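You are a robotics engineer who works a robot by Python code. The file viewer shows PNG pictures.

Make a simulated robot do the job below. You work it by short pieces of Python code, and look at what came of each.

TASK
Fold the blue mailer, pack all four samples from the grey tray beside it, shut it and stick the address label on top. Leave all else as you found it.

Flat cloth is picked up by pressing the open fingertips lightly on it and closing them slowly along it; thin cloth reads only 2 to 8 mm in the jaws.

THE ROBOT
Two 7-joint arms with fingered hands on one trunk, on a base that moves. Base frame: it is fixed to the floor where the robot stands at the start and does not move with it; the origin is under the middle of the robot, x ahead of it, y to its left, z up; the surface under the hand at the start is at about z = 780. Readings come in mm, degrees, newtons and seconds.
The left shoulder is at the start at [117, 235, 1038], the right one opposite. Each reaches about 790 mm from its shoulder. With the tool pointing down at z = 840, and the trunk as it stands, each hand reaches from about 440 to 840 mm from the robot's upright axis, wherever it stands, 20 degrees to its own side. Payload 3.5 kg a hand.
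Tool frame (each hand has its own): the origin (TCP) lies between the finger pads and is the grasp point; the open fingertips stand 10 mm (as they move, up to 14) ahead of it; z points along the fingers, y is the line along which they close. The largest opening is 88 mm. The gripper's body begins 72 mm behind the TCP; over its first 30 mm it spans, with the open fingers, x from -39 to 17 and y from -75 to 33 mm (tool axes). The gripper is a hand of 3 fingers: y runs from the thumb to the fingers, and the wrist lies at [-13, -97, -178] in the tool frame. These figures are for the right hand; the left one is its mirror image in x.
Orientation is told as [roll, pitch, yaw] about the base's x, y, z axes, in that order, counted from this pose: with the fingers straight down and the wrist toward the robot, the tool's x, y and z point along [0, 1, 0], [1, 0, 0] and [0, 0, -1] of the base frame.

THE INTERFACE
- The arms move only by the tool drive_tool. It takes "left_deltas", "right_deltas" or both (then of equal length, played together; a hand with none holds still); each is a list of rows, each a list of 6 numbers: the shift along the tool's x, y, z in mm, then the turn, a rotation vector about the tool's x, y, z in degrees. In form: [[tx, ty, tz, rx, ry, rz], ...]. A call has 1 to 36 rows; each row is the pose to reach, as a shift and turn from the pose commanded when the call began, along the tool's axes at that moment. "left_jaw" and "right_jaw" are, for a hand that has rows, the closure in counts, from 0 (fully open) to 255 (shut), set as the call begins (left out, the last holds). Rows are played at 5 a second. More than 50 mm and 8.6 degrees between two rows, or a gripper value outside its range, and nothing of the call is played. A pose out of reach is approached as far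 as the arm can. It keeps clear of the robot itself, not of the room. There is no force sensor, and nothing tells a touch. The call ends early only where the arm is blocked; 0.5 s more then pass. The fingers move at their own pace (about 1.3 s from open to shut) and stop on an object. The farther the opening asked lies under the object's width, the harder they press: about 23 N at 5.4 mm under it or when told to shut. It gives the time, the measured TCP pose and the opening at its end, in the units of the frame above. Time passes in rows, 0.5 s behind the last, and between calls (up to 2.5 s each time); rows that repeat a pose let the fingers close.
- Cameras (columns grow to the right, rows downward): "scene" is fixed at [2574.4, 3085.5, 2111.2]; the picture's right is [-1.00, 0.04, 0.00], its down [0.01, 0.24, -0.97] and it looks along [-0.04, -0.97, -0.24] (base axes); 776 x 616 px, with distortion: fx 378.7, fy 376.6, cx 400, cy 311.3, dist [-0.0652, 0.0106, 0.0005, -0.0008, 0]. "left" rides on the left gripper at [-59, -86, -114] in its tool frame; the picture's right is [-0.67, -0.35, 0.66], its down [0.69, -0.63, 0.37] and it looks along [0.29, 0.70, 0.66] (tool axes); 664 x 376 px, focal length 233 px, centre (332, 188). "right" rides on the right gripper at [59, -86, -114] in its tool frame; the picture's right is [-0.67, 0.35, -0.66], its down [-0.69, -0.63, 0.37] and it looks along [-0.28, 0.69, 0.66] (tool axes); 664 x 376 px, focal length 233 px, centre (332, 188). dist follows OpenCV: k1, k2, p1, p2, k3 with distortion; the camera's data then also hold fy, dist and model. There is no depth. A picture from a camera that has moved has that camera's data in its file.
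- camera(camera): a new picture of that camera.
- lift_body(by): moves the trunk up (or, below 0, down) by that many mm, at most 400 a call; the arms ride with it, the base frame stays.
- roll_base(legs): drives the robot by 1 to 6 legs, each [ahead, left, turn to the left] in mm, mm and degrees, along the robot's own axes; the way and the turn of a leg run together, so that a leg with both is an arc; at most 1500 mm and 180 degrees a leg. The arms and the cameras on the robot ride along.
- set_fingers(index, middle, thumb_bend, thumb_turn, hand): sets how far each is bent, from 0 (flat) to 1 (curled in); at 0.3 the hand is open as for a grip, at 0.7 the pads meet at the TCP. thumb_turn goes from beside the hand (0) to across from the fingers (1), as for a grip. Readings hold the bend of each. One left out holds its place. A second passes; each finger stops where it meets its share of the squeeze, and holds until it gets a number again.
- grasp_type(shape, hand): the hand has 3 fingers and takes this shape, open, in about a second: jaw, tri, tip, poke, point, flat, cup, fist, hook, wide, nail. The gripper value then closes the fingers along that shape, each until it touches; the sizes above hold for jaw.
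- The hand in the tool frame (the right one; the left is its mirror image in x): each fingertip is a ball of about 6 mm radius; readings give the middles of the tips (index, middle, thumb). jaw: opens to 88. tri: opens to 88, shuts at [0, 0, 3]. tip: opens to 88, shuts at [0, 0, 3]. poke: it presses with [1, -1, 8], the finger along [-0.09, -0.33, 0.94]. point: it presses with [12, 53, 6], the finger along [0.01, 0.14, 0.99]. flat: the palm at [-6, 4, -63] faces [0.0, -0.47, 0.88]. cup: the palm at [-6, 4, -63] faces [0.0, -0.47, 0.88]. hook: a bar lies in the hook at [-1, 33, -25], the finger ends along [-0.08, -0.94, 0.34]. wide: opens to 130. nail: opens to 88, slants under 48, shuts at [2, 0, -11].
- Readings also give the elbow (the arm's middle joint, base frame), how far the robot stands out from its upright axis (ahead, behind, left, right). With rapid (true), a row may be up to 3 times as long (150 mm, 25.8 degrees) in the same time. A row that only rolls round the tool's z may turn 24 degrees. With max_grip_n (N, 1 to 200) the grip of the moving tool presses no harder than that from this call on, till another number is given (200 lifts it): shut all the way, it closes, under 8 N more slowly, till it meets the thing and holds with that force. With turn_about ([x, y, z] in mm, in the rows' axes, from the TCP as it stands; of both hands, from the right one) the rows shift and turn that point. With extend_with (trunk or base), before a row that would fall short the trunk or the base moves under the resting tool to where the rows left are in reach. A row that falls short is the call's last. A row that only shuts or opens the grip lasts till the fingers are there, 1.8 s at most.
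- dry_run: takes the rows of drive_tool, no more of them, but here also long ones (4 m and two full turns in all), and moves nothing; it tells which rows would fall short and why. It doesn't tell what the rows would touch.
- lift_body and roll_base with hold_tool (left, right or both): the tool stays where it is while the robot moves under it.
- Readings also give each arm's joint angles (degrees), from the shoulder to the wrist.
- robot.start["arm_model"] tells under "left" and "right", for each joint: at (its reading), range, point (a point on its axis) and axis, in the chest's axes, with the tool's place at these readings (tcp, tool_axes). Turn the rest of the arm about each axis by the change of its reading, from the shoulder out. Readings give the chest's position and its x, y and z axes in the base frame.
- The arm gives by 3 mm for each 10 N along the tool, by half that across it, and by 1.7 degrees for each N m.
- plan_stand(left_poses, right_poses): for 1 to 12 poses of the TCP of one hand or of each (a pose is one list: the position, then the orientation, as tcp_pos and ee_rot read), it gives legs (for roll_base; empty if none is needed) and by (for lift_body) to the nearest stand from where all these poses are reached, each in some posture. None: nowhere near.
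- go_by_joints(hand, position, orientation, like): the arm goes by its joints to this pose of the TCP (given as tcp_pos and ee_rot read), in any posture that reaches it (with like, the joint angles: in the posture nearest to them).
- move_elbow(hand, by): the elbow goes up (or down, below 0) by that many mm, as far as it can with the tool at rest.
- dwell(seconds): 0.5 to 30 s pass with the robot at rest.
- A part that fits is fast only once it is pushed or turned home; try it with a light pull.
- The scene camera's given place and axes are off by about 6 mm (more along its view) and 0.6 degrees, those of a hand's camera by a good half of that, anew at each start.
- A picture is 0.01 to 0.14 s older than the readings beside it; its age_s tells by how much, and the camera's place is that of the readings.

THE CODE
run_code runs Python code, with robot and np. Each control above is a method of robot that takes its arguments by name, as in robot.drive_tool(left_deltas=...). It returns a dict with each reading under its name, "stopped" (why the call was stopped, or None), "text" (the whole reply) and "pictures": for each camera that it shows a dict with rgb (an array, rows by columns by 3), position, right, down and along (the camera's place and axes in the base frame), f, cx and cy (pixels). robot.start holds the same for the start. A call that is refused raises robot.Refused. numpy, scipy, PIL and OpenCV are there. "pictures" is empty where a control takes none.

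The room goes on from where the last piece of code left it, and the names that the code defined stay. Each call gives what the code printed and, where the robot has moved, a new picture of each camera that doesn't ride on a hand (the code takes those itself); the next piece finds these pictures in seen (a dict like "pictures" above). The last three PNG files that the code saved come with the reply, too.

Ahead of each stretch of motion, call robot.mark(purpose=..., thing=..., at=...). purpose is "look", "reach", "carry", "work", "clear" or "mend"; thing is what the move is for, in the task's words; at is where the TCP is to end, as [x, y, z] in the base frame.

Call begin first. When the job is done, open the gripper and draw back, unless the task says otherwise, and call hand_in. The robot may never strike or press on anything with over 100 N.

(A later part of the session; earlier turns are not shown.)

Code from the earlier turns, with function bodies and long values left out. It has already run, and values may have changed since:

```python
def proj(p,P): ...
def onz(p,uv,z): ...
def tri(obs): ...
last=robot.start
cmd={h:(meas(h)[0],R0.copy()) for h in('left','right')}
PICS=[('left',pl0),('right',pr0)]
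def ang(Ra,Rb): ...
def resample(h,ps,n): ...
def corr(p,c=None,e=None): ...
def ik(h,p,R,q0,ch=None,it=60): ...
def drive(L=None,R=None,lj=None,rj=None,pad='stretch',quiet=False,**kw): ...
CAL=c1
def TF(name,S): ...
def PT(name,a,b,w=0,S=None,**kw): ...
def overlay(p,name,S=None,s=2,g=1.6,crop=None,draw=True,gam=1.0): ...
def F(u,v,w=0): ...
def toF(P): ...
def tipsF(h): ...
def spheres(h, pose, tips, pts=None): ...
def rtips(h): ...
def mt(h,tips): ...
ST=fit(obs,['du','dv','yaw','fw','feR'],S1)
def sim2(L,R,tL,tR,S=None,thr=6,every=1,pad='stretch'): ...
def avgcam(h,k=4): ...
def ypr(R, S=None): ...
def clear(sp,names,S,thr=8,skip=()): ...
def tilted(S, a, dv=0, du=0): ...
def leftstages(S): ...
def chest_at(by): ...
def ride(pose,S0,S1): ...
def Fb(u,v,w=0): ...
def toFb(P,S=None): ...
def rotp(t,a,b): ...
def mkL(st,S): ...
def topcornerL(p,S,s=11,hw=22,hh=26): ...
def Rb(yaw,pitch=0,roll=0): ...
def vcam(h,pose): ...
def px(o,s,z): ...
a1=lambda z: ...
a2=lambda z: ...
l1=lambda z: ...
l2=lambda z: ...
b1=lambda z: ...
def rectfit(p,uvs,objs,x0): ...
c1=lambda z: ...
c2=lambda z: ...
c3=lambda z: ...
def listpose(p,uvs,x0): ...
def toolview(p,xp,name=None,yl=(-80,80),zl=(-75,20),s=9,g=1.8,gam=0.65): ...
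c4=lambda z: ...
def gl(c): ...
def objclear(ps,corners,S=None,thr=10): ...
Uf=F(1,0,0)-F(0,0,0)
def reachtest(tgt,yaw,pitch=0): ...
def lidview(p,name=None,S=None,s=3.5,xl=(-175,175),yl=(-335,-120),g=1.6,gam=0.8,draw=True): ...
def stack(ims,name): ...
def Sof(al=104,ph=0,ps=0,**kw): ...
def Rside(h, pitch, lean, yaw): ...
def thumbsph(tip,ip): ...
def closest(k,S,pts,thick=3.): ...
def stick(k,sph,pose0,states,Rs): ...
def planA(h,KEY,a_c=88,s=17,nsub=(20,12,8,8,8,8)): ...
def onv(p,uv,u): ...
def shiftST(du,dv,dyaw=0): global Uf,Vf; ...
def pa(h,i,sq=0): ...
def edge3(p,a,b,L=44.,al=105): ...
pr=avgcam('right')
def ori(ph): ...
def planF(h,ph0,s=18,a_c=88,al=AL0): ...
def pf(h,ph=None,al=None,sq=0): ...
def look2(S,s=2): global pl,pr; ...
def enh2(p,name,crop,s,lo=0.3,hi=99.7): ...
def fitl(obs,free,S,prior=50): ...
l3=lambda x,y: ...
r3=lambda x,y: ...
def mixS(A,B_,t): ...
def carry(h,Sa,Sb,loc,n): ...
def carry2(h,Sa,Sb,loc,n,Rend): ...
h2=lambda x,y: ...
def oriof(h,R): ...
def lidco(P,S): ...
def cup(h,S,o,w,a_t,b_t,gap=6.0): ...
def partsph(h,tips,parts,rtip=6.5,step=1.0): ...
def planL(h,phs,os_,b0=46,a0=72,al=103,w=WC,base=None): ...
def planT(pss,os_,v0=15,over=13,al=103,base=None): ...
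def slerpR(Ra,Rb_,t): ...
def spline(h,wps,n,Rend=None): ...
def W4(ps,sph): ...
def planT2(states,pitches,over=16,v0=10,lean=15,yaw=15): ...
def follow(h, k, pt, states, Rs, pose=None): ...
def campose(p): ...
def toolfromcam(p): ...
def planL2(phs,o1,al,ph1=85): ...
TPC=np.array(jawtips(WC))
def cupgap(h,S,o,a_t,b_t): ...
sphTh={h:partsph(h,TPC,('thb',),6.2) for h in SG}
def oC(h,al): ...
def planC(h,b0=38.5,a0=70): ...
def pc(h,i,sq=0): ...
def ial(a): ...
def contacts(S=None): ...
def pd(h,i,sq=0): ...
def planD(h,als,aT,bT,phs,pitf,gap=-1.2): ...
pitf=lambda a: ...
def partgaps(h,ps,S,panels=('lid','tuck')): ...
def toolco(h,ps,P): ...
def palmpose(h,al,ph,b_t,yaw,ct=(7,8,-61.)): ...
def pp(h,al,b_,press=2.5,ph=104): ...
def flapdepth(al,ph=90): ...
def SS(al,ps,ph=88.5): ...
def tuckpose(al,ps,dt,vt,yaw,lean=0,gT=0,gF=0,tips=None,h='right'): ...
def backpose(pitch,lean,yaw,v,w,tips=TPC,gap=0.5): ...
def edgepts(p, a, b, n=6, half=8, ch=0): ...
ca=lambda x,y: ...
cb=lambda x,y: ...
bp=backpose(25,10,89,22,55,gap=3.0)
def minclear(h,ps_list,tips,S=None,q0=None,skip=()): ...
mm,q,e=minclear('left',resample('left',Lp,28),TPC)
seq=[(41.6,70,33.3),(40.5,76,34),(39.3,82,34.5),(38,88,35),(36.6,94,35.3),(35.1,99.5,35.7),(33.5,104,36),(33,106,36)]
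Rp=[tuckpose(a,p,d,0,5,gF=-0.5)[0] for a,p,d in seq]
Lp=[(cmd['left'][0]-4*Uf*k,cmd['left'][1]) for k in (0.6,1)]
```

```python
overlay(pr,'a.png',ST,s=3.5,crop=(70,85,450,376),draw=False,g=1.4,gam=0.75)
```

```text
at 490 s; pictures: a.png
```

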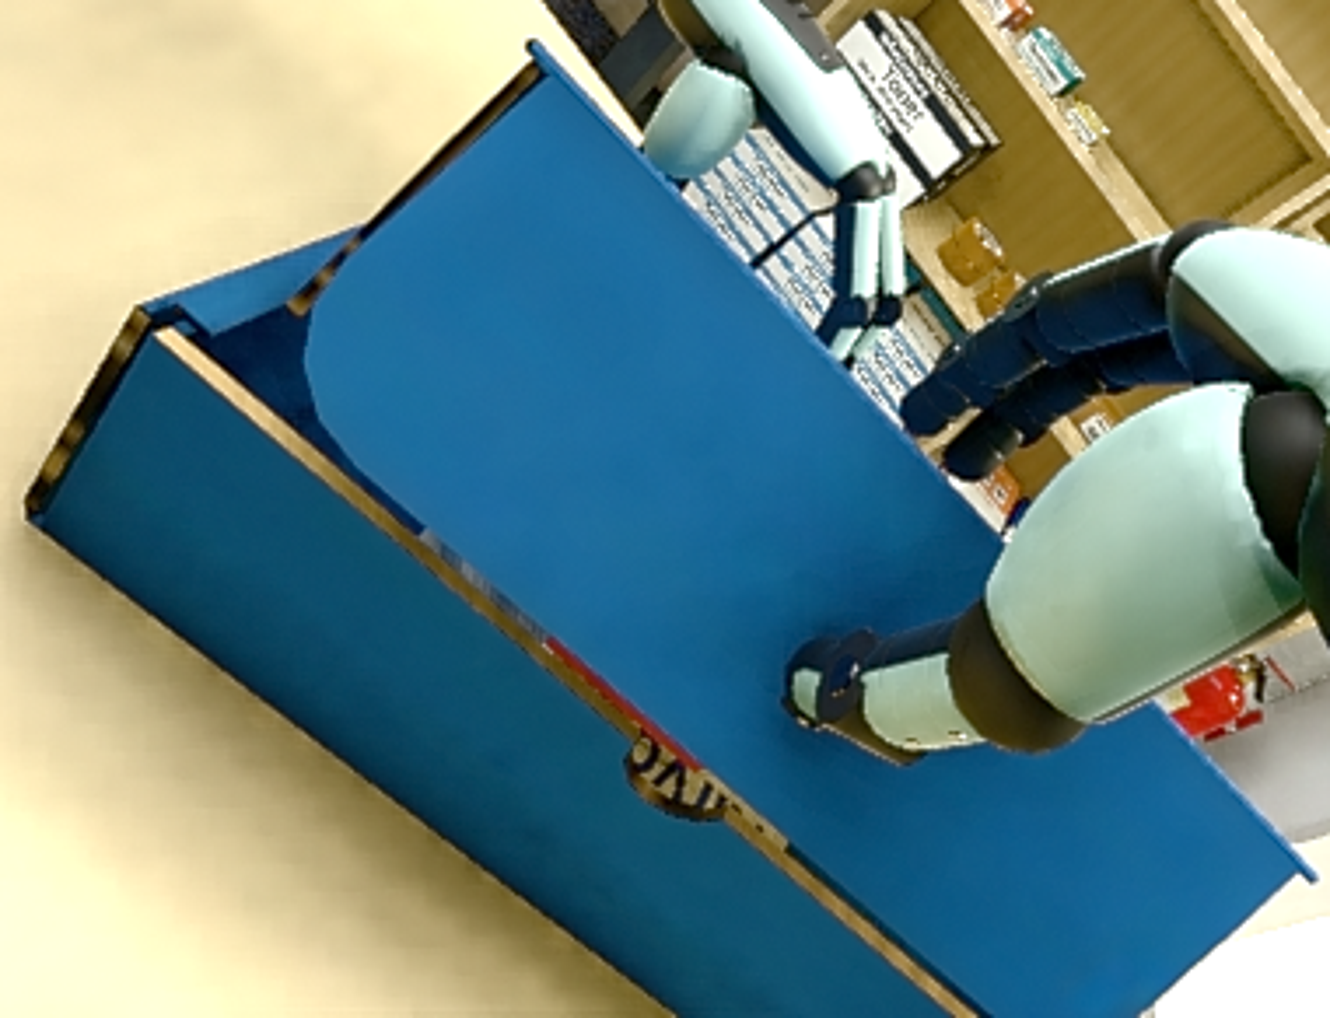

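```python
ca=lambda x,y:(70+x/3.5-.5,85+y/3.5-.5)
oR=[(pr,ca(1314,880),'lid',(264,-101.5,-1.5)),(pr,ca(530,42),'lid',(264,101.5,-1.5))]
oR+=[(pr,ca(*e),'tuck',(324.5,78,-2.5),(324.5,-78,-2.5)) for e in ((420,523),(550,637),(790,843),(970,1003))]
oR+=[(pr,ca(*e),'tuck',(264,96,-2.5),(306,95,-2.5)) for e in ((545,75),(360,245))]+[(pr,ca(*e),'tuck',(264,-96,-2.5),(306,-95,-2.5)) for e in ((1295,880),(1145,1012))]
oR+=[(pr,ca(155,335),'fw',(-134,109,-2.5)),(pr,ca(634,738),'fw',(-134,11,-2.5)),(pr,ca(722,818),'fw',(-134,-11,-2.5))]
oR+=[(pr,ca(*e),'fw',(-134,109,0.5),(-134,-109,0.5)) for e in ((170,327),(420,537),(970,1010))]
oR+=[(pr,ca(*e),'fw',(-66,109,-2.5),(-66,-109,-2.5)) for e in ((35,526),(675,1015))]
SR=fitl(oR,['lid','tuck','du','dv','yaw','fw'],ST)
def tipinfo(S):
    R_,t_=TF('floor',S); return (R_.T@(PT('tuck',324.5,0,-2.5,S=S)-t_)).round(1),(R_.T@(PT('fw',-134,0,0.5,S=S)-t_)).round(1)
print(tipinfo(SR)); ps=toolfromcam(pr); print([lidco(ps[0]+ps[1]@t,SR).round(1).tolist() for t in TPC[:2]],closest('tuck',SR,W4(ps,sphTh['right']))[:3])
SR2=fitl(oR,['lid','tuck','du','dv','yaw','fw','dw'],ST); print(tipinfo(SR2))
for al in (33,30,27,24,21,18): print(al,tipinfo(dict(SR,lid=90-al)))
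```

```text
{'lid': 58.6, 'tuck': 93.1, 'du': -70.8, 'dv': -150.2, 'yaw': 11.8, 'fw': 89.6} res [-1.2 -1.3  0.7  0.1 -0.2 -0.1 -0.7  0.   1.6  1.6 -2.4 -0.   0.4 -0.3
 -1.5  0.5 -1.5 -0.8  1.3 -0.1 -0.8 -1.8 -2.4]
(array([-74.1,  -0. ,  82.7]), array([-64.9,  -0. ,  67. ]))
[[92.4, 11.2, 6.6], [90.6, -2.8, 7.2]] (np.float64(-4.839260592287465), 31, array([298.61475673,   1.25189241,  -2.5       ]))
{'lid': 59.5, 'tuck': 93.5, 'du': -70.9, 'dv': -150.2, 'yaw': 12.0, 'fw': 88.6, 'dw': 2.4} res [-0.  -0.4 -0.3 -0.4 -0.4 -0.1 -0.4  0.5  0.8  1.4 -0.9  0.2 -1.1 -1.4
 -0.2  1.1  0.1  0.   1.4  0.2 -0.1 -0.5 -0.7]
(array([-73.9,   0. ,  80.2]), array([-66.2,   0. ,  67. ]))
33 (array([-73.6,  -0. ,  86.6]), array([-64.9,  -0. ,  67. ]))
30 (array([-74.4,   0. ,  79.2]), array([-64.9,  -0. ,  67. ]))
27 (array([-74.8,  -0. ,  71.9]), array([-64.9,  -0. ,  67. ]))
24 (array([-74.8,   0. ,  64.5]), array([-64.9,  -0. ,  67. ]))
21 (array([-74.4,  -0. ,  57.1]), array([-64.9,  -0. ,  67. ]))
18 (array([-73.7,   0. ,  49.8]), array([-64.9,  -0. ,  67. ]))
at 490 s; pictures: none, as the robot has not moved
```

```python
seq=[(32.7,111,36),(32.4,116,36),(32,121,36)]
Rp=[tuckpose(a,p,d,0,5,gF=-0.5)[0] for a,p,d in seq]
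print([toF(p[0]).tolist() for p in Rp],[toF(p[0]+p[1]@TPC[2]).tolist() for p in Rp],[lidco(p[0]+p[1]@TPC[0],SS(31,100)).round(1).tolist() for p in Rp],[round(ang(a[1],b[1]),1) for a,b in zip([cmd['right']]+Rp,Rp)])
robot.mark(purpose='work',thing='mailer tuck flap',at=Rp[-1][0].round().tolist())
drive(R=Rp)
ST.update(lid=59,tuck=108,du=-70.8,yaw=11.8,fw=89); shiftST(0,0)
look2(ST); print(rtips('right').round(1),tipsF('right'))
overlay(pr,'a.png',ST,s=3.5,crop=(70,85,450,376),draw=False,g=1.4,gam=0.75)
```

```text
[[-30.3, 2.4, 114.9], [-27.4, 2.4, 112.8], [-24.4, 2.4, 110.6]] [[-57.7, -0.0, 104.1], [-54.9, -0.0, 102.2], [-52.0, -0.0, 100.5]] [[86.5, 10.0, 8.1], [82.7, 10.0, 7.5], [78.7, 10.0, 6.9]] [np.float64(0.2), np.float64(0.6), np.float64(0.9)]
{"right joints allow a turn about the tool's z of": [40.0, -160.0]}
t 491.1
right B [ -98.1 -153.5  112.2] err(B) [-3.5 -0.8  1.6] aerr [ 0.  -0.1  0.4] w 47.6 tips [[-71.3, -139.9, 116.7], [-67.7, -154.3, 115.9], [-125.3, -162.4, 101.2]] q [101.0, 60.0, -68.0, 126.0, 74.0, -100.0, 114.0] elb [390.0, -392.0, 1034.0]
[ -0.6 -29.3   2.2] [ -0.5 -30.5   2.6]
[75.2, 73.8, 27.8] [-55.8, -0.8, 101.2]
[[  5.2  29.7   3.9]
 [ -9.6  28.7   4.4]
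 [ -0.5 -30.5   2.6]] [[1.6, 10.2, 116.7], [2.2, -4.6, 115.9], [-55.8, -0.8, 101.2]]
at 491 s; pictures: scene, l.png, r.png, a.png
```

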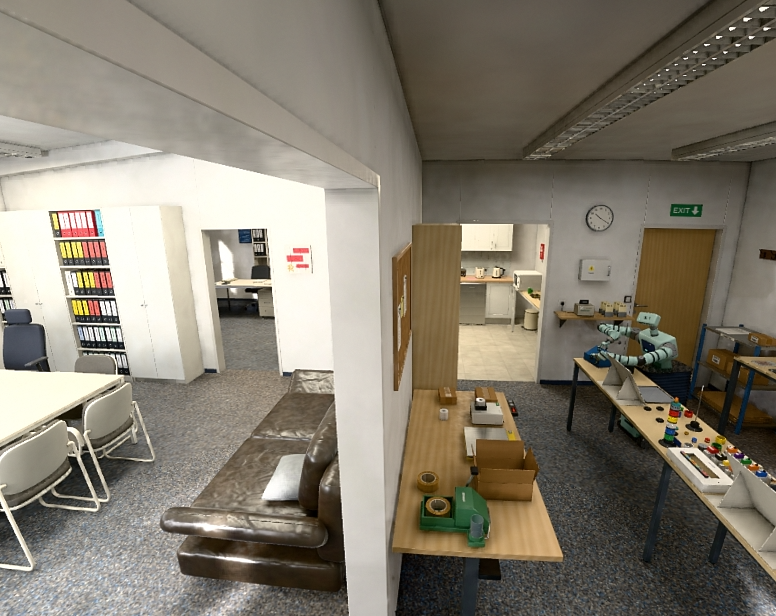

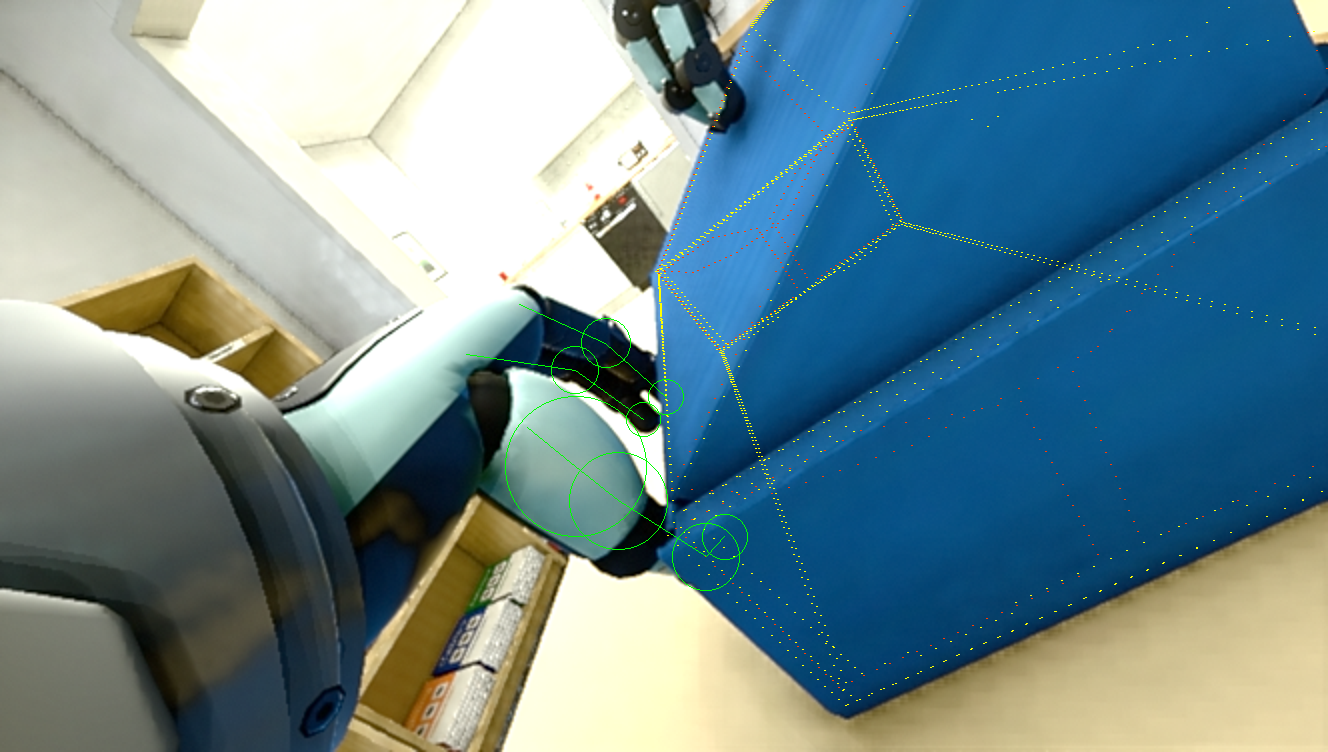

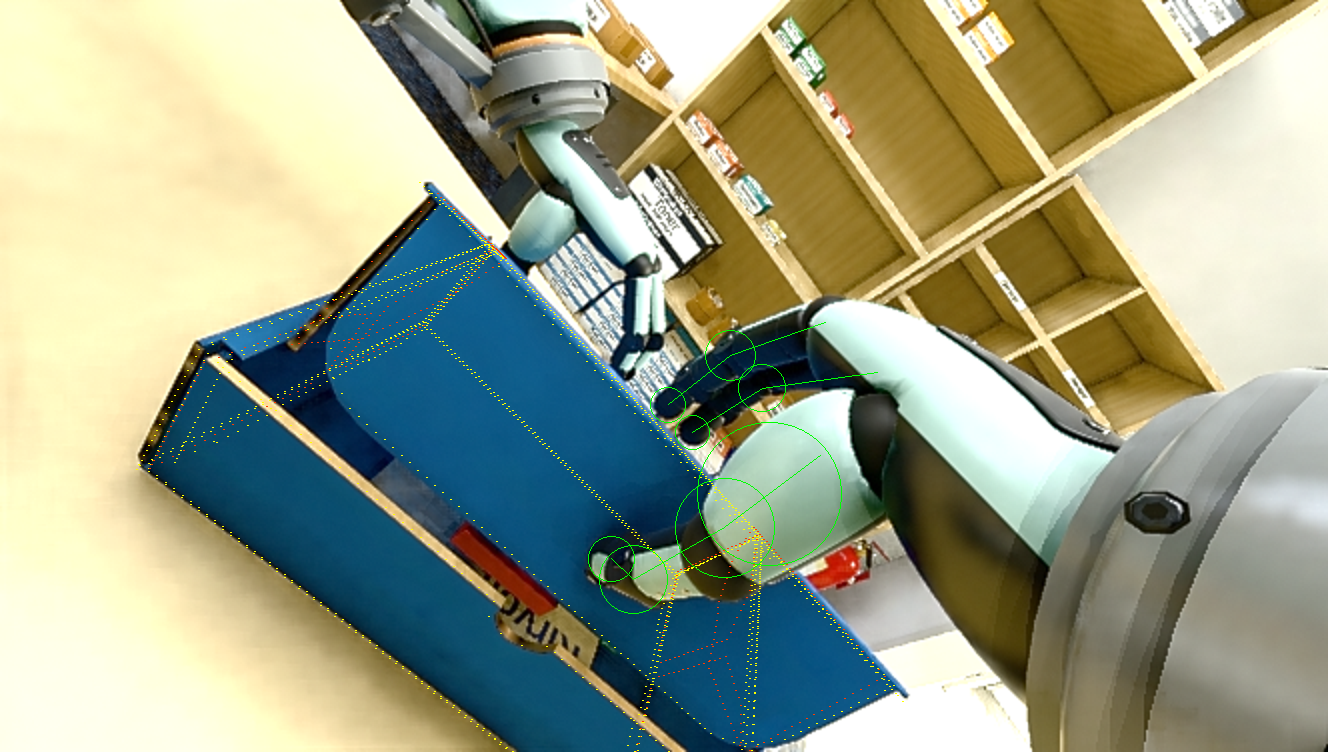

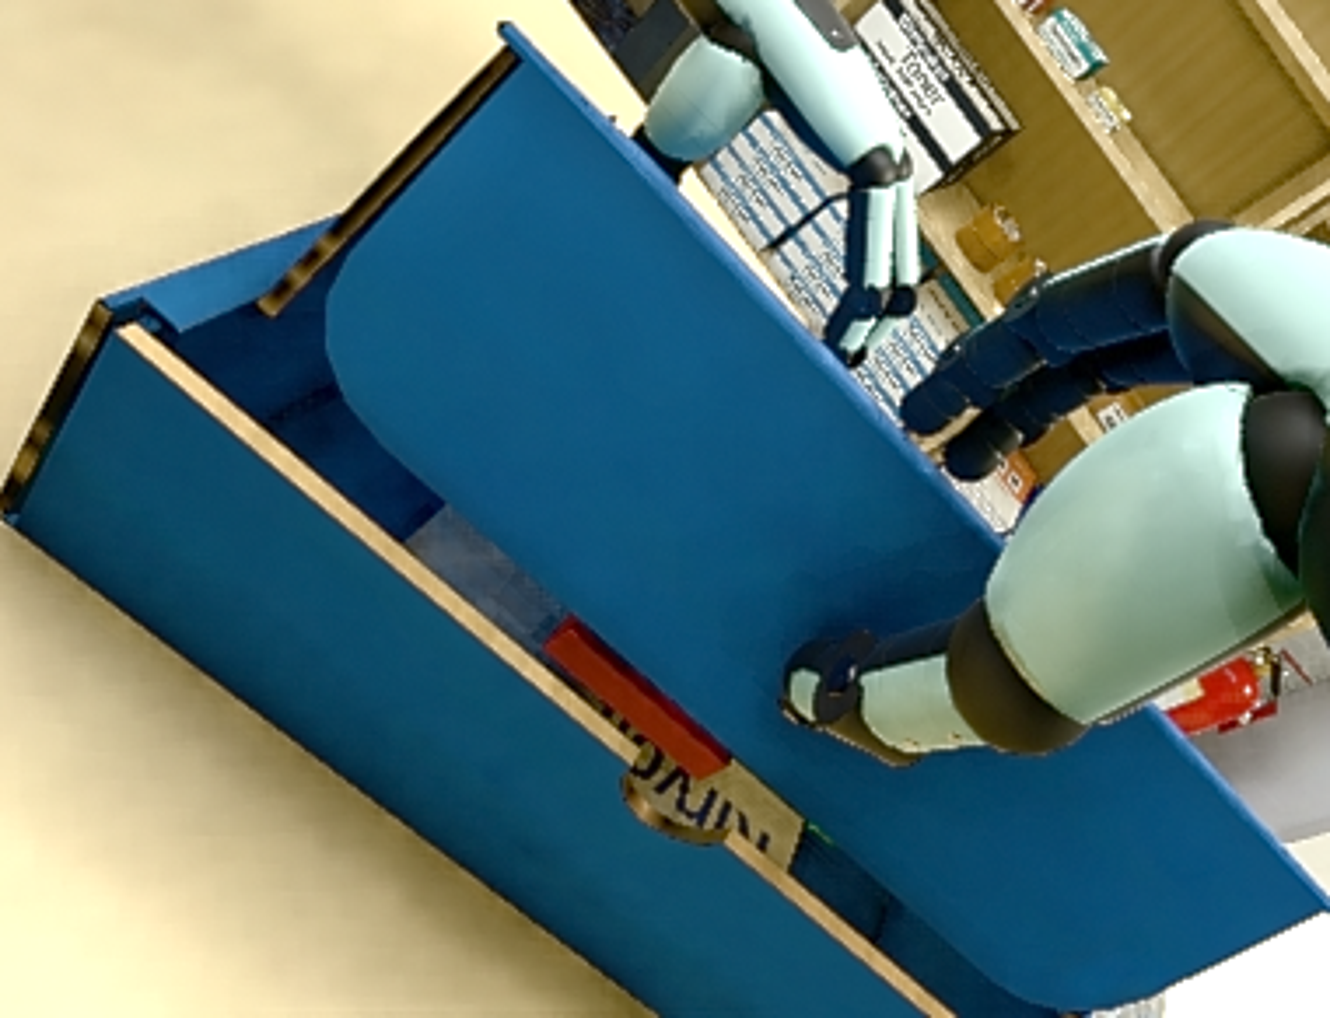

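```python
st=[dict(ST,lid=59+d) for d in (0,3,6.5,10)]
Rp=[]
for i,S in enumerate(st[1:]):
    R1,t1=TF('lid',S); R0_,t0=TF('lid',st[0]); M=R1@R0_.T
    Rn=slerpR(cmd['right'][1],M@cmd['right'][1],1.0)
    Rp.append((t1+M@(cmd['right'][0]-t0)+Uf*[1.2,1.2,0.5][i],Rn))
print([toF(p[0]+p[1]@TPC[2]).tolist() for p in Rp],[tipinfo(S)[0].tolist() for S in st])
print(minclear('right',Rp,TPC,S=st[1:],skip=(('thb','tuck'),('idx','lid'),('mid','lid'))))
robot.mark(purpose='work',thing='mailer lid',at=Rp[-1][0].round().tolist())
drive(R=Rp)
ST.update(lid=69); shiftST(0,0)
look2(ST); print(rtips('right').round(1),tipsF('right'))
```

```text
[[-51.8, 0.1, 94.3], [-53.2, 0.1, 87.0], [-54.8, 0.1, 79.6]] [[-59.6, 0.0, 75.8], [-59.9, -0.0, 69.2], [-59.7, 0.0, 61.6], [-59.1, -0.0, 53.9]]
([('thb-lid', 7.6), ('thb-lid', 7.6), ('thb-lid', 8.2)], array([  95.57039508,   58.08623448,  -71.32417952,  130.61187955,
         56.93402979, -102.43016103,  120.8560197 ]), np.float64(0.003992070264536325))
{"right joints allow a turn about the tool's z of": [30.0, -70.0]}
t 492.2
right B [-102.3 -154.    95.6] err(B) [-2.3 -0.2  1.2] aerr [-0.2 -0.1  0.1] w 46.2 tips [[-77.1, -141.0, 104.9], [-73.0, -155.1, 104.5], [-126.0, -161.0, 81.1]] q [96.0, 58.0, -71.0, 132.0, 58.0, -104.0, 122.0] elb [389.0, -394.0, 1008.0]
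[ -0.3 -29.9   3.5] [  0.4 -28.6   2.1]
[74.9, 73.8, 26.8] [-56.3, 0.7, 81.1]
[[  5.1  29.2   3.8]
 [ -9.6  28.7   4.4]
 [  0.4 -28.6   2.1]] [[-4.2, 10.3, 104.9], [-3.2, -4.4, 104.5], [-56.3, 0.7, 81.1]]
at 492 s; pictures: scene, l.png, r.png
```

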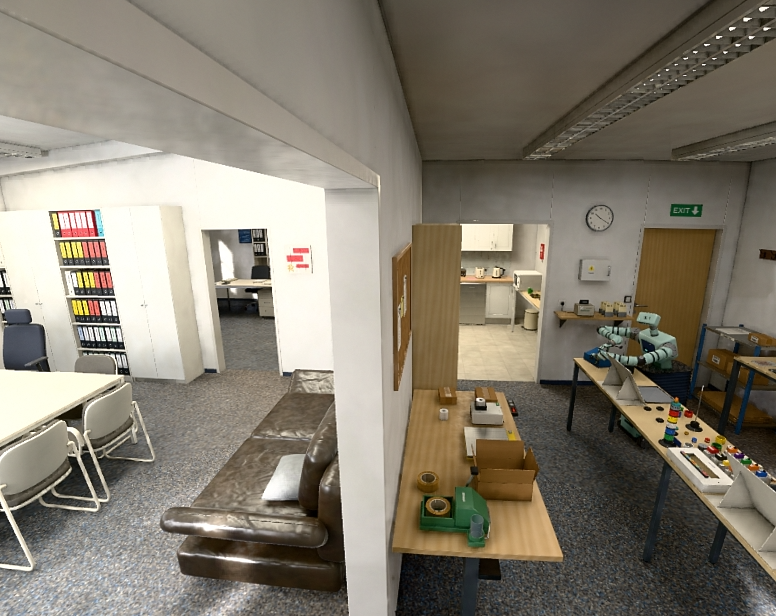

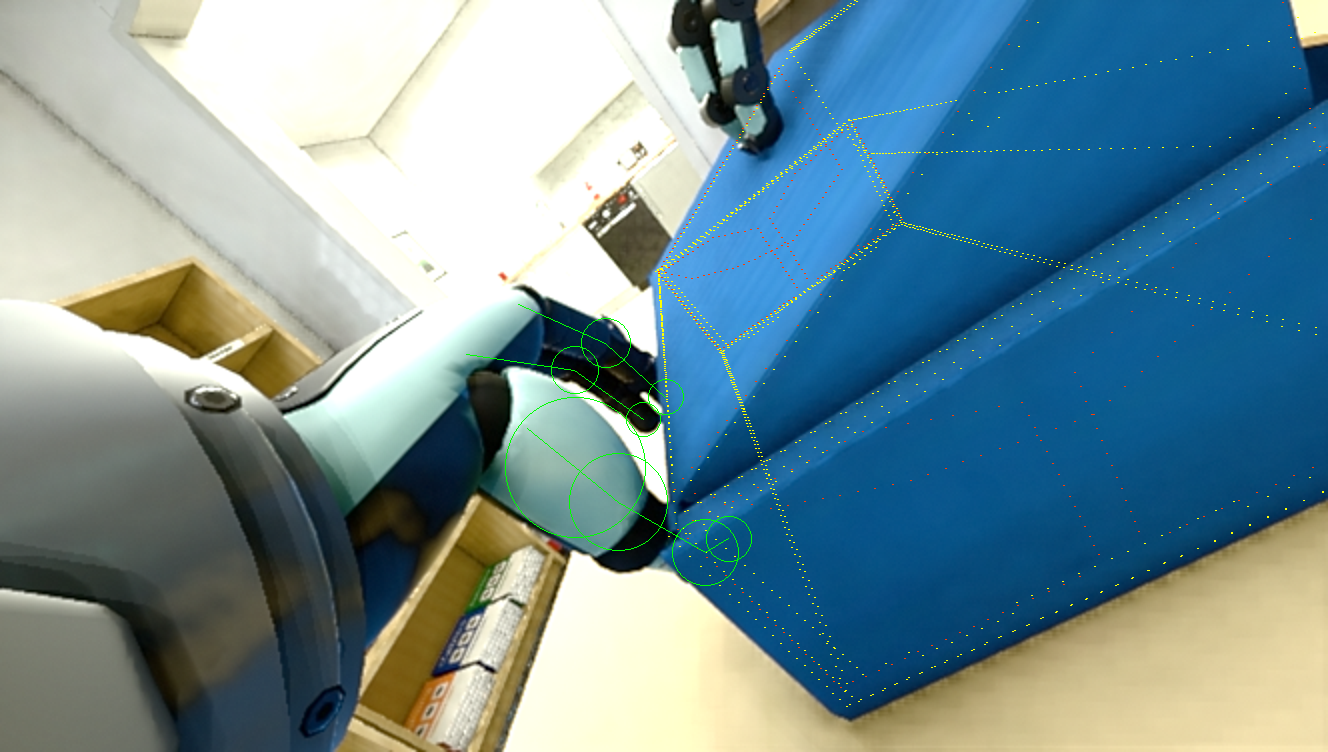

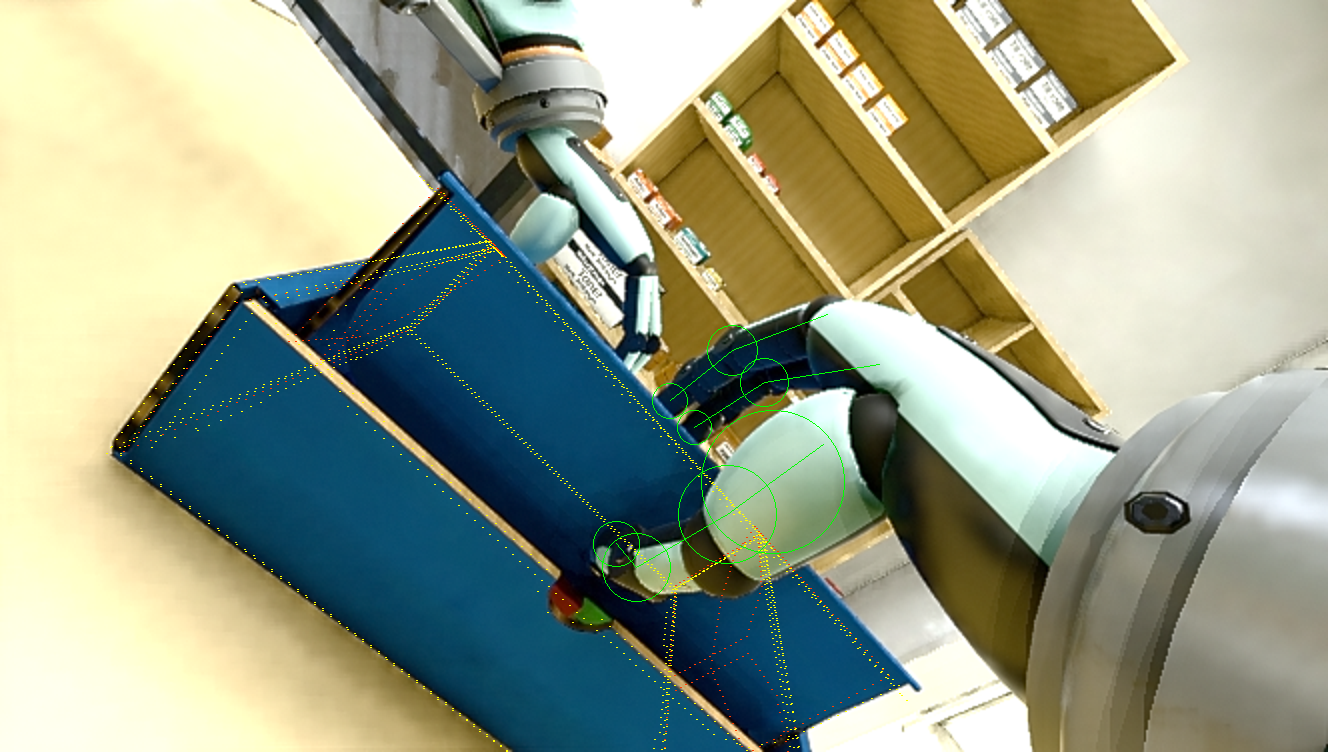

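```python
def lidpose(al,a,pitch,hh=5.3,v=10,yaw=5):
    S=SS(al,95); R_=Rside('right',pitch,0,yaw); return (PT('lid',135+a,v,-3-hh,S=S)-R_@TPC[0],R_)
print(lidco(cmd['right'][0]+cmd['right'][1]@TPC[0],ST),oriof('right',cmd['right'][1]),[round(ang(cmd['right'][1],Rside('right',p,0,5)),1) for p in (25,28,30)])
def psi_wall(al):
    f=lambda ps:closest('tuck',SS(al,ps[0]),np.array([np.r_[PT('fw',-134,30,0.5),1.0]]))[0]
    from scipy.optimize import brentq
    R_,t_=TF('floor',ST); g=lambda ps:(TF('tuck',SS(al,ps))[0].T@(PT('fw',-134,30,0.5)-TF('tuck',SS(al,ps))[1]))[2]+2.5
    return brentq(g,60,130)
seq=[(19,80,23),(16,82,16),(12.5,84.5,9.5),(9,86,4),(5.5,87,0),(2.5,87,-3),(0,87,-5)]
Rp=[lidpose(*s) for s in seq]
Ss=[SS(s[0],psi_wall(s[0]) if s[0]>3 else 90) for s in seq]
for ps,S in zip(Rp,Ss):
    sp,n=spheres('right',ps,TPC); print(round(S['tuck']),toF(ps[0]+ps[1]@TPC[0]),toF(ps[0]+ps[1]@TPC[2]),clear(sp,n,S,8))
print([round(ang(a[1],b[1]),1) for a,b in zip([cmd['right']]+Rp,Rp)])
sim2([cmd['left']],Rp,TPC,TPC,S=lambda i:Ss[i],thr=-5,every=3,pad='hold')
```

```text
[77.66673093  9.91246418  7.3740077 ] [26.  -0.8  4.7] [np.float64(1.3), np.float64(2.2), np.float64(4.1)]
98 [ -7.3  10.  100.9] [-60.1   0.2  78.7] {'idx-lid': -0.2, 'mid-lid': 0.1, 'thb-tuck': -5.7}
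96 [-10.8  10.   97.6] [-66.  -0.  82.] {'idx-lid': -0.2, 'mid-lid': -0.1, 'thb-tuck': -3.2}
94 [-14.9  10.   93.4] [-71.5  -0.2  84.3] {'idx-lid': -0.2, 'mid-lid': -0.3, 'thb-tuck': 2.2}
92 [-17.8  10.   88.7] [-75.   -0.2  85. ] {'thb-lid': 6.4, 'idx-lid': -0.2, 'mid-lid': -0.4, 'thb-tuck': 5.6}
88 [-19.9  10.   83.6] [-77.2  -0.2  84. ] {'thb-lid': 7.7, 'idx-lid': -0.2, 'mid-lid': -0.6, 'thb-tuck': 7.7}
90 [-20.6  10.   79.1] [-77.8  -0.2  82.5] {'idx-lid': -0.2, 'mid-lid': -0.7}
90 [-21.   10.   75.3] [-78.   -0.2  80.8] {'idx-lid': -0.2, 'mid-lid': -0.8}
[np.float64(3.1), np.float64(7.0), np.float64(6.5), np.float64(5.5), np.float64(4.0), np.float64(3.0), np.float64(2.0)]
0 L {}  R {'thb-tuck': -5.7}  (72.3, 'idx', 'idx')
3 L {}  R {}  (75.0, 'idx', 'idx')
6 L {}  R {}  (70.2, 'idx', 'idx')
at 492 s; pictures: none, as the robot has not moved
```

```python
robot.mark(purpose='work',thing='mailer lid',at=Rp[-1][0].round().tolist())
drive(R=Rp)
ST.update(lid=90,tuck=90); shiftST(0,0)
look2(ST); print(rtips('right').round(1),tipsF('right'))
```

```text
{"right joints allow a turn about the tool's z of": [90.0, -120.0]}
t 494.1
right B [-119.9 -158.4   81.4] err(B) [-1.1 -0.6  1.2] aerr [ 0.  -0.1  0.1] w 44.6 tips [[-94.0, -144.1, 75.7], [-91.9, -159.0, 76.4], [-148.2, -166.9, 82.1]] q [103.0, 57.0, -69.0, 117.0, 96.0, -100.0, 107.0] elb [396.0, -380.0, 1037.0]
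[ -0.4 -28.8   2.6] [  0.1 -29.5   1.8]
[74.8, 73.2, 27.7] [-79.2, -0.5, 82.1]
[[  6.2  29.3   3.2]
 [ -8.7  27.    2.7]
 [  0.1 -29.5   1.8]] [[-21.5, 10.7, 75.7], [-22.4, -4.3, 76.4], [-79.2, -0.5, 82.1]]
at 494 s; pictures: scene, l.png, r.png
```

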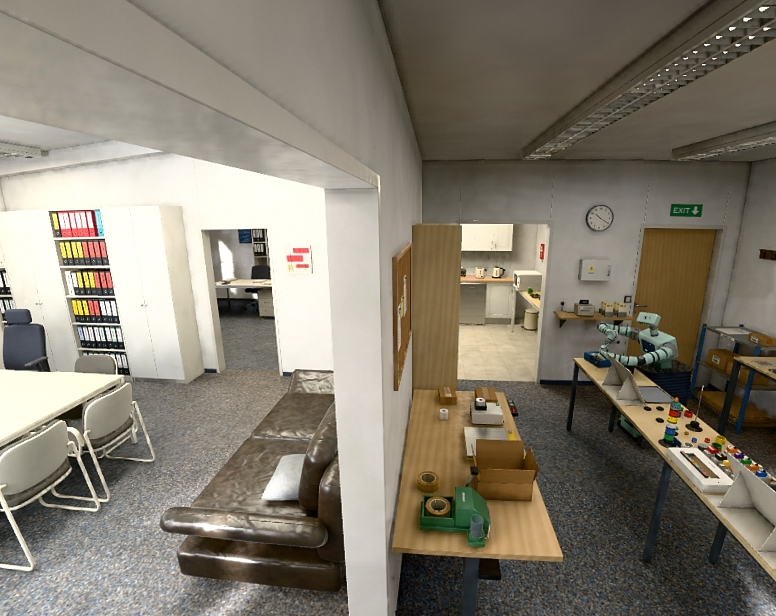

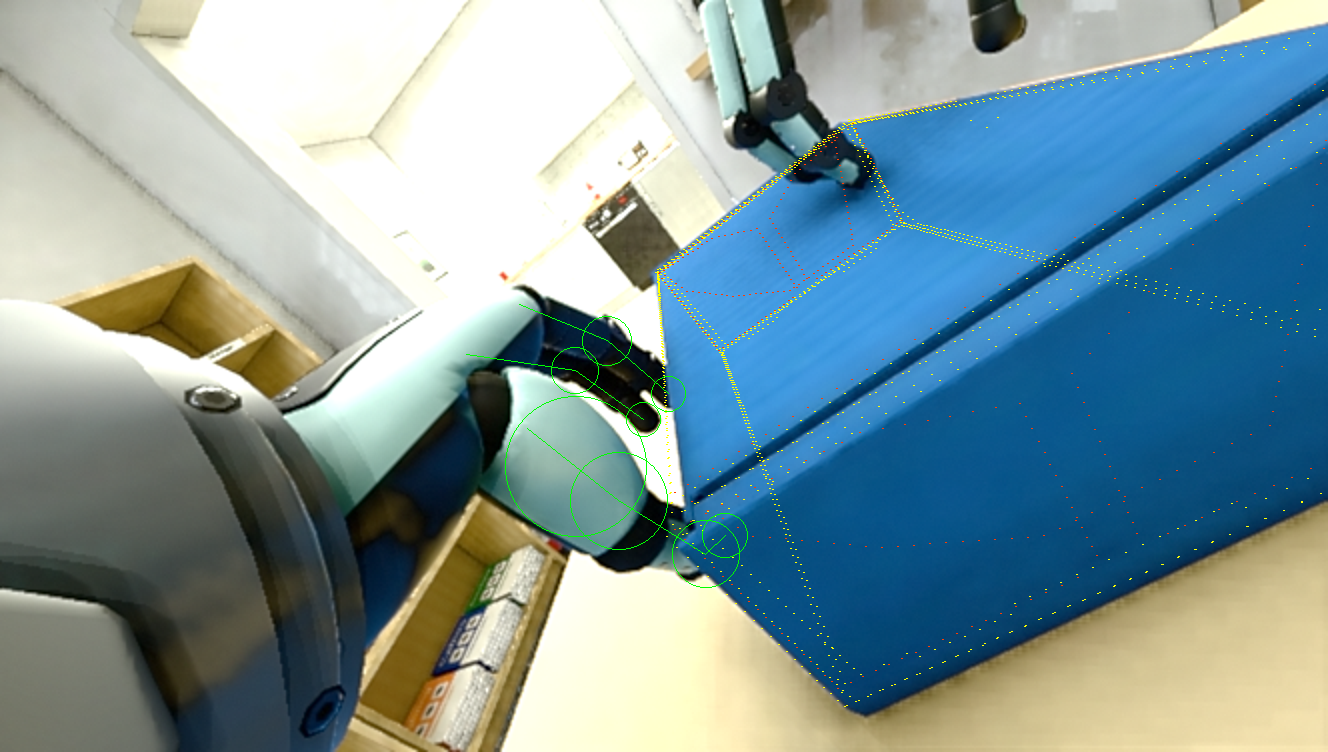

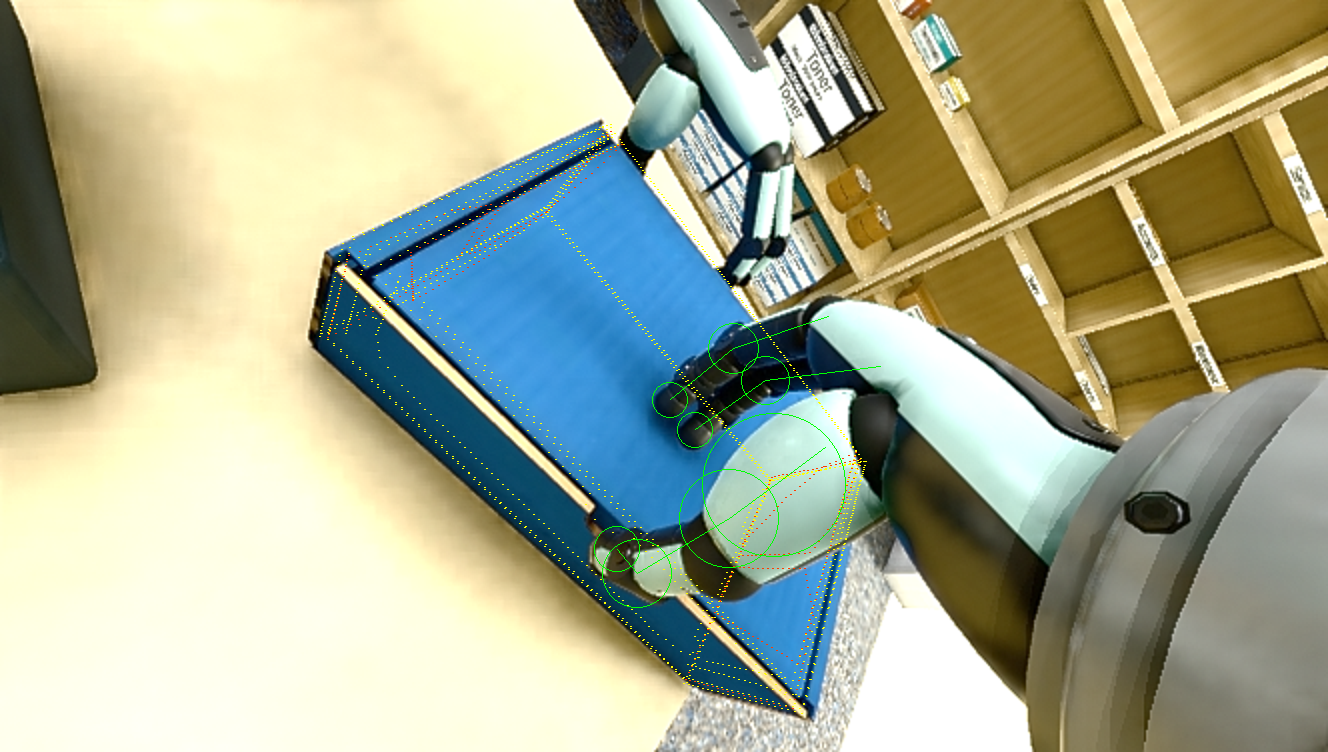

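```python
print(type(PICS),len(PICS))
items=list(PICS.items()) if isinstance(PICS,dict) else list(enumerate(PICS))
Lc=np.array([400,150,850.]); cand=[]
for k,p in items:
    if not isinstance(p,dict) or 'rgb' not in p: continue
    q=corr(p) if 'hand' in p and p['hand'] in CAL else p
    try: uv,z=proj(q,Lc)
    except Exception as e: continue
    uv=np.ravel(uv); z=float(np.ravel(z)[0])
    if z>20 and 20<uv[0]<644 and 10<uv[1]<366 and z<900: cand.append((k,round(z),uv.round().tolist(),p['position'].round().tolist()))
print(len(cand)); 
for c in cand[:80]: print(c)
```

```text
<class 'list'> 349
0
at 494 s; pictures: none, as the robot has not moved
```

```python
cand=[]
for k,(h,p) in enumerate(PICS):
    if h not in CAL: continue
    p['hand']=h; q=corr(p); n=0
    for Pq in ([380,195,850.],[350,125,850.],[484,149,850.],[455,80,850.]):
        uv,z=proj(q,np.array(Pq)); n+=int(z>20 and 0<uv[0]<664 and 0<uv[1]<376)
    if n>=2 and q['position'][2]>870: cand.append((k,h,n,q['position'].round().tolist()))
print(len(cand))
for c in cand: print(c)
```

```text
17
(0, 'left', 2, [414.0, 231.0, 1155.0])
(1, 'right', 2, [375.0, -25.0, 1118.0])
(67, 'right', 2, [645.0, -248.0, 881.0])
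(88, 'left', 2, [466.0, 279.0, 882.0])
(107, 'right', 4, [534.0, -310.0, 895.0])
(109, 'right', 2, [549.0, -217.0, 913.0])
(216, 'right', 2, [506.0, -276.0, 1017.0])
(223, 'right', 2, [506.0, -277.0, 1017.0])
(224, 'right', 2, [506.0, -277.0, 1017.0])
(232, 'right', 2, [505.0, -276.0, 1019.0])
(251, 'right', 2, [505.0, -278.0, 1017.0])
(253, 'right', 2, [505.0, -278.0, 1017.0])
(255, 'right', 2, [505.0, -278.0, 1018.0])
(257, 'right', 2, [505.0, -278.0, 1018.0])
(259, 'right', 2, [505.0, -278.0, 1017.0])
(273, 'right', 2, [505.0, -278.0, 1017.0])
(326, 'right', 2, [588.0, -231.0, 1036.0])
at 494 s; pictures: none, as the robot has not moved
```

```python
def sv(p,name,s=2,g=1.0,gam=1.0,crop=None): overlay(p,name,ST,s=s,g=g,gam=gam,crop=crop,draw=False)
sv(PICS[0][1],'a.png',2,1.3); sv(PICS[1][1],'b.png',2,1.2); sv(PICS[107][1],'c.png',2,1.2)
```

```text
at 494 s; pictures: a.png, b.png, c.png
```

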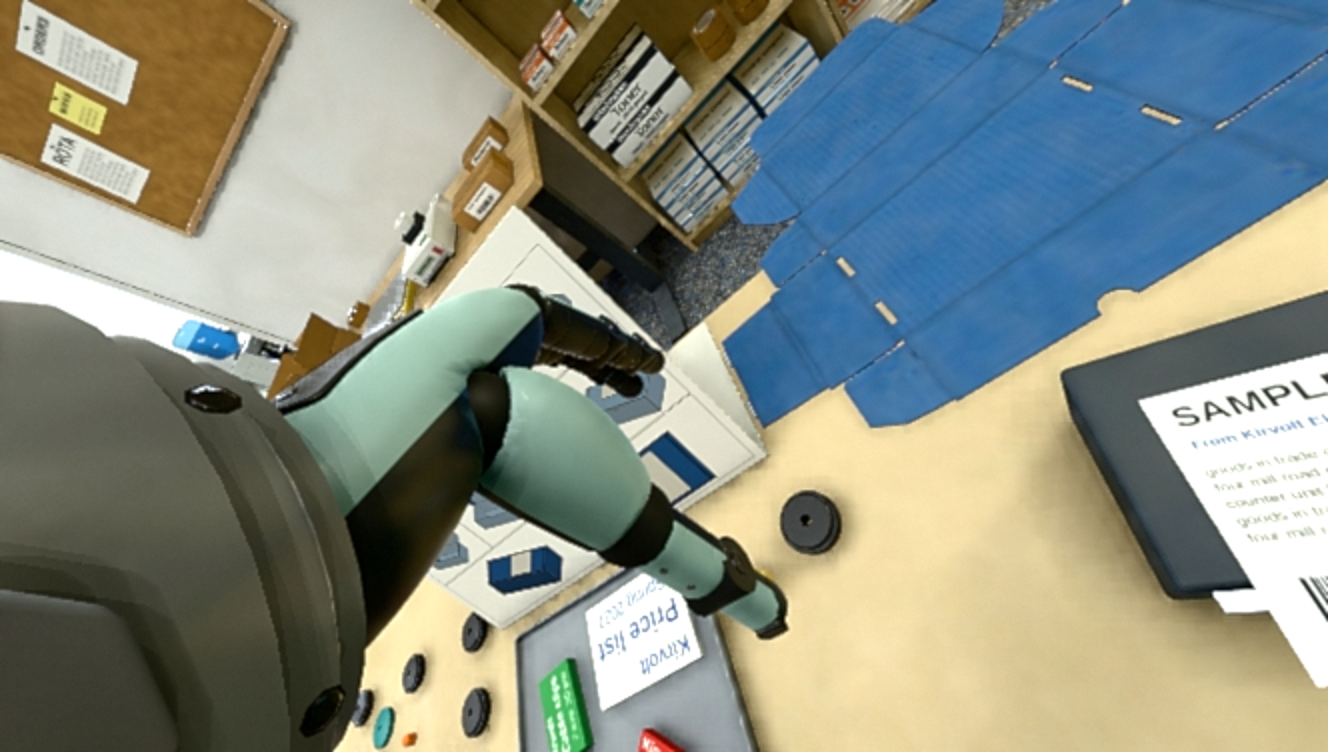

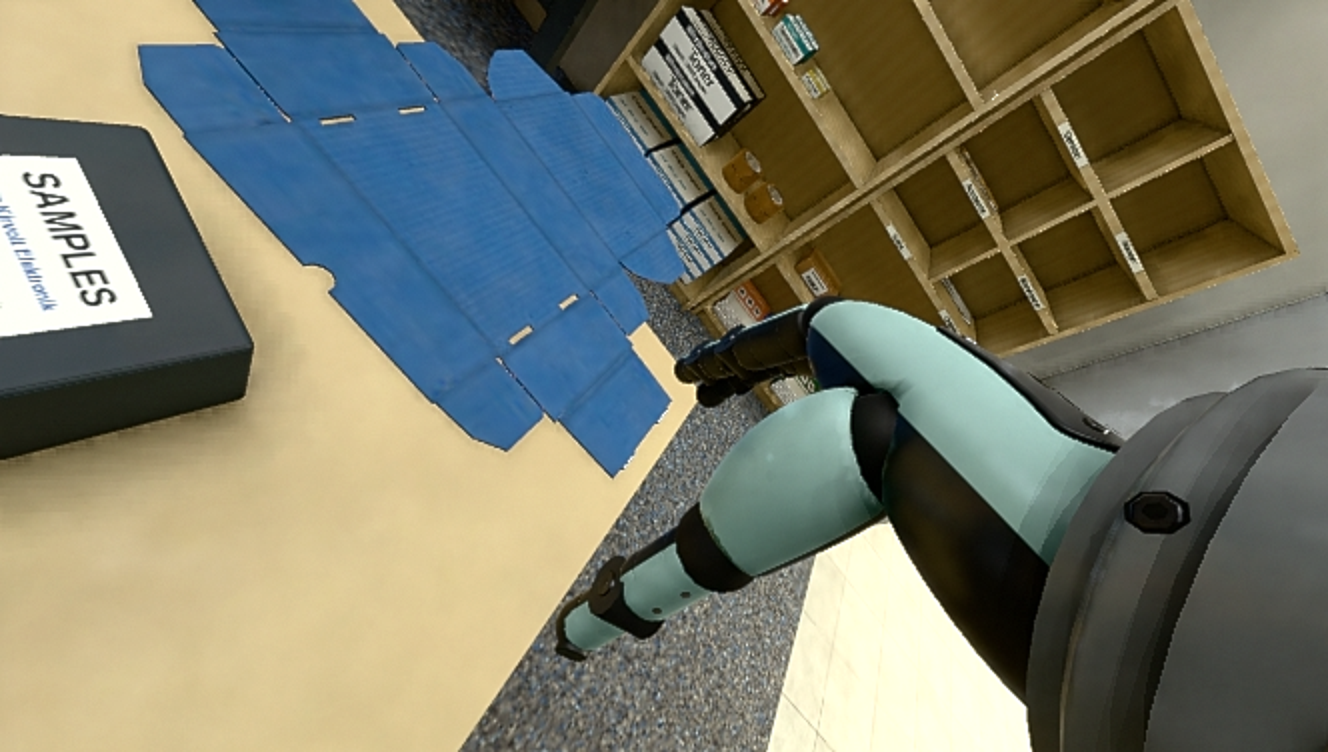

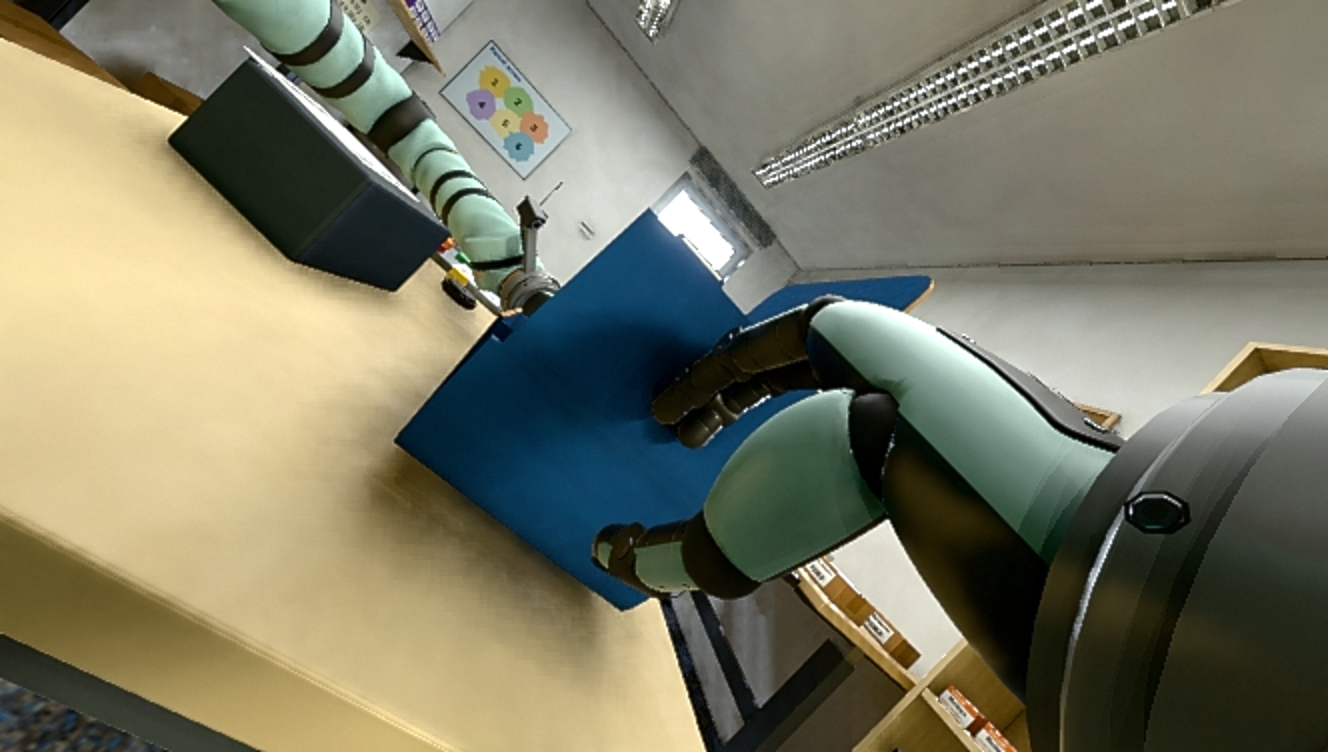

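```python
p0,p1,p7=[corr(PICS[i][1]) for i in (0,1,107)]
print('far-left',tri([(p0,h2(1140,400)),(p1,h2(77,157))]))
print('disp far-left top',tri([(p0,h2(1062,372)),(p1,h2(143,127))]))
for nm,p,uv in (('lab FL',p0,(1140,400)),('lab FL',p1,(77,157)),('lab FR',p1,(151,318)),('lab NL',p0,(1321,688)),('disp NL',p0,(1172,596)),('liner',p0,(1213,591)),('disp FR',p1,(252,346)),('lab R edge',p1,(0,335)),('lab L edge',p1,(0,154))):
    print(nm,onz(p,h2(*uv),850).round(1))
sv(PICS[0][1],'a.png',6,1.3,crop=(520,170,664,376)); sv(PICS[107][1],'c.png',7,1.3,crop=(70,0,250,150))
for k in (67,88,109,216,326):
    q=corr(PICS[k][1]); print(k,[proj(q,np.array(P))[0].round().tolist() for P in ([380,195,850.],[350,125,850.],[484,149,850.],[455,80,850.])])
```

```text
far-left (array([483.09210571, 149.70516018, 855.67142406]), [0.7, 0.7])
disp far-left top (array([515.09159171, 157.66296254, 852.52141218]), [0.5, 0.5])
lab FL [483.7 148.3 850. ]
lab FL [486.2 153.5 850. ]
lab FR [451.9  82.2 850. ]
lab NL [377.9 197.4 850. ]
disp NL [417.8 206.8 850. ]
liner [413.1 195.  850. ]
disp FR [467.8  51.9 850. ]
lab R edge [417.4  99.5 850. ]
lab L edge [467.8 161.8 850. ]
67 [[122.0, -0.0], [52.0, -55.0], [178.0, 50.0], [124.0, 11.0]]
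88 [[738.0, -451.0], [549.0, -300.0], [347.0, 88.0], [356.0, 26.0]]
109 [[180.0, -16.0], [119.0, -65.0], [237.0, 53.0], [196.0, 26.0]]
216 [[100.0, -34.0], [30.0, -62.0], [176.0, 42.0], [135.0, 37.0]]
326 [[-14.0, 119.0], [-100.0, 150.0], [96.0, 134.0], [47.0, 165.0]]
at 494 s; pictures: a.png, c.png
```

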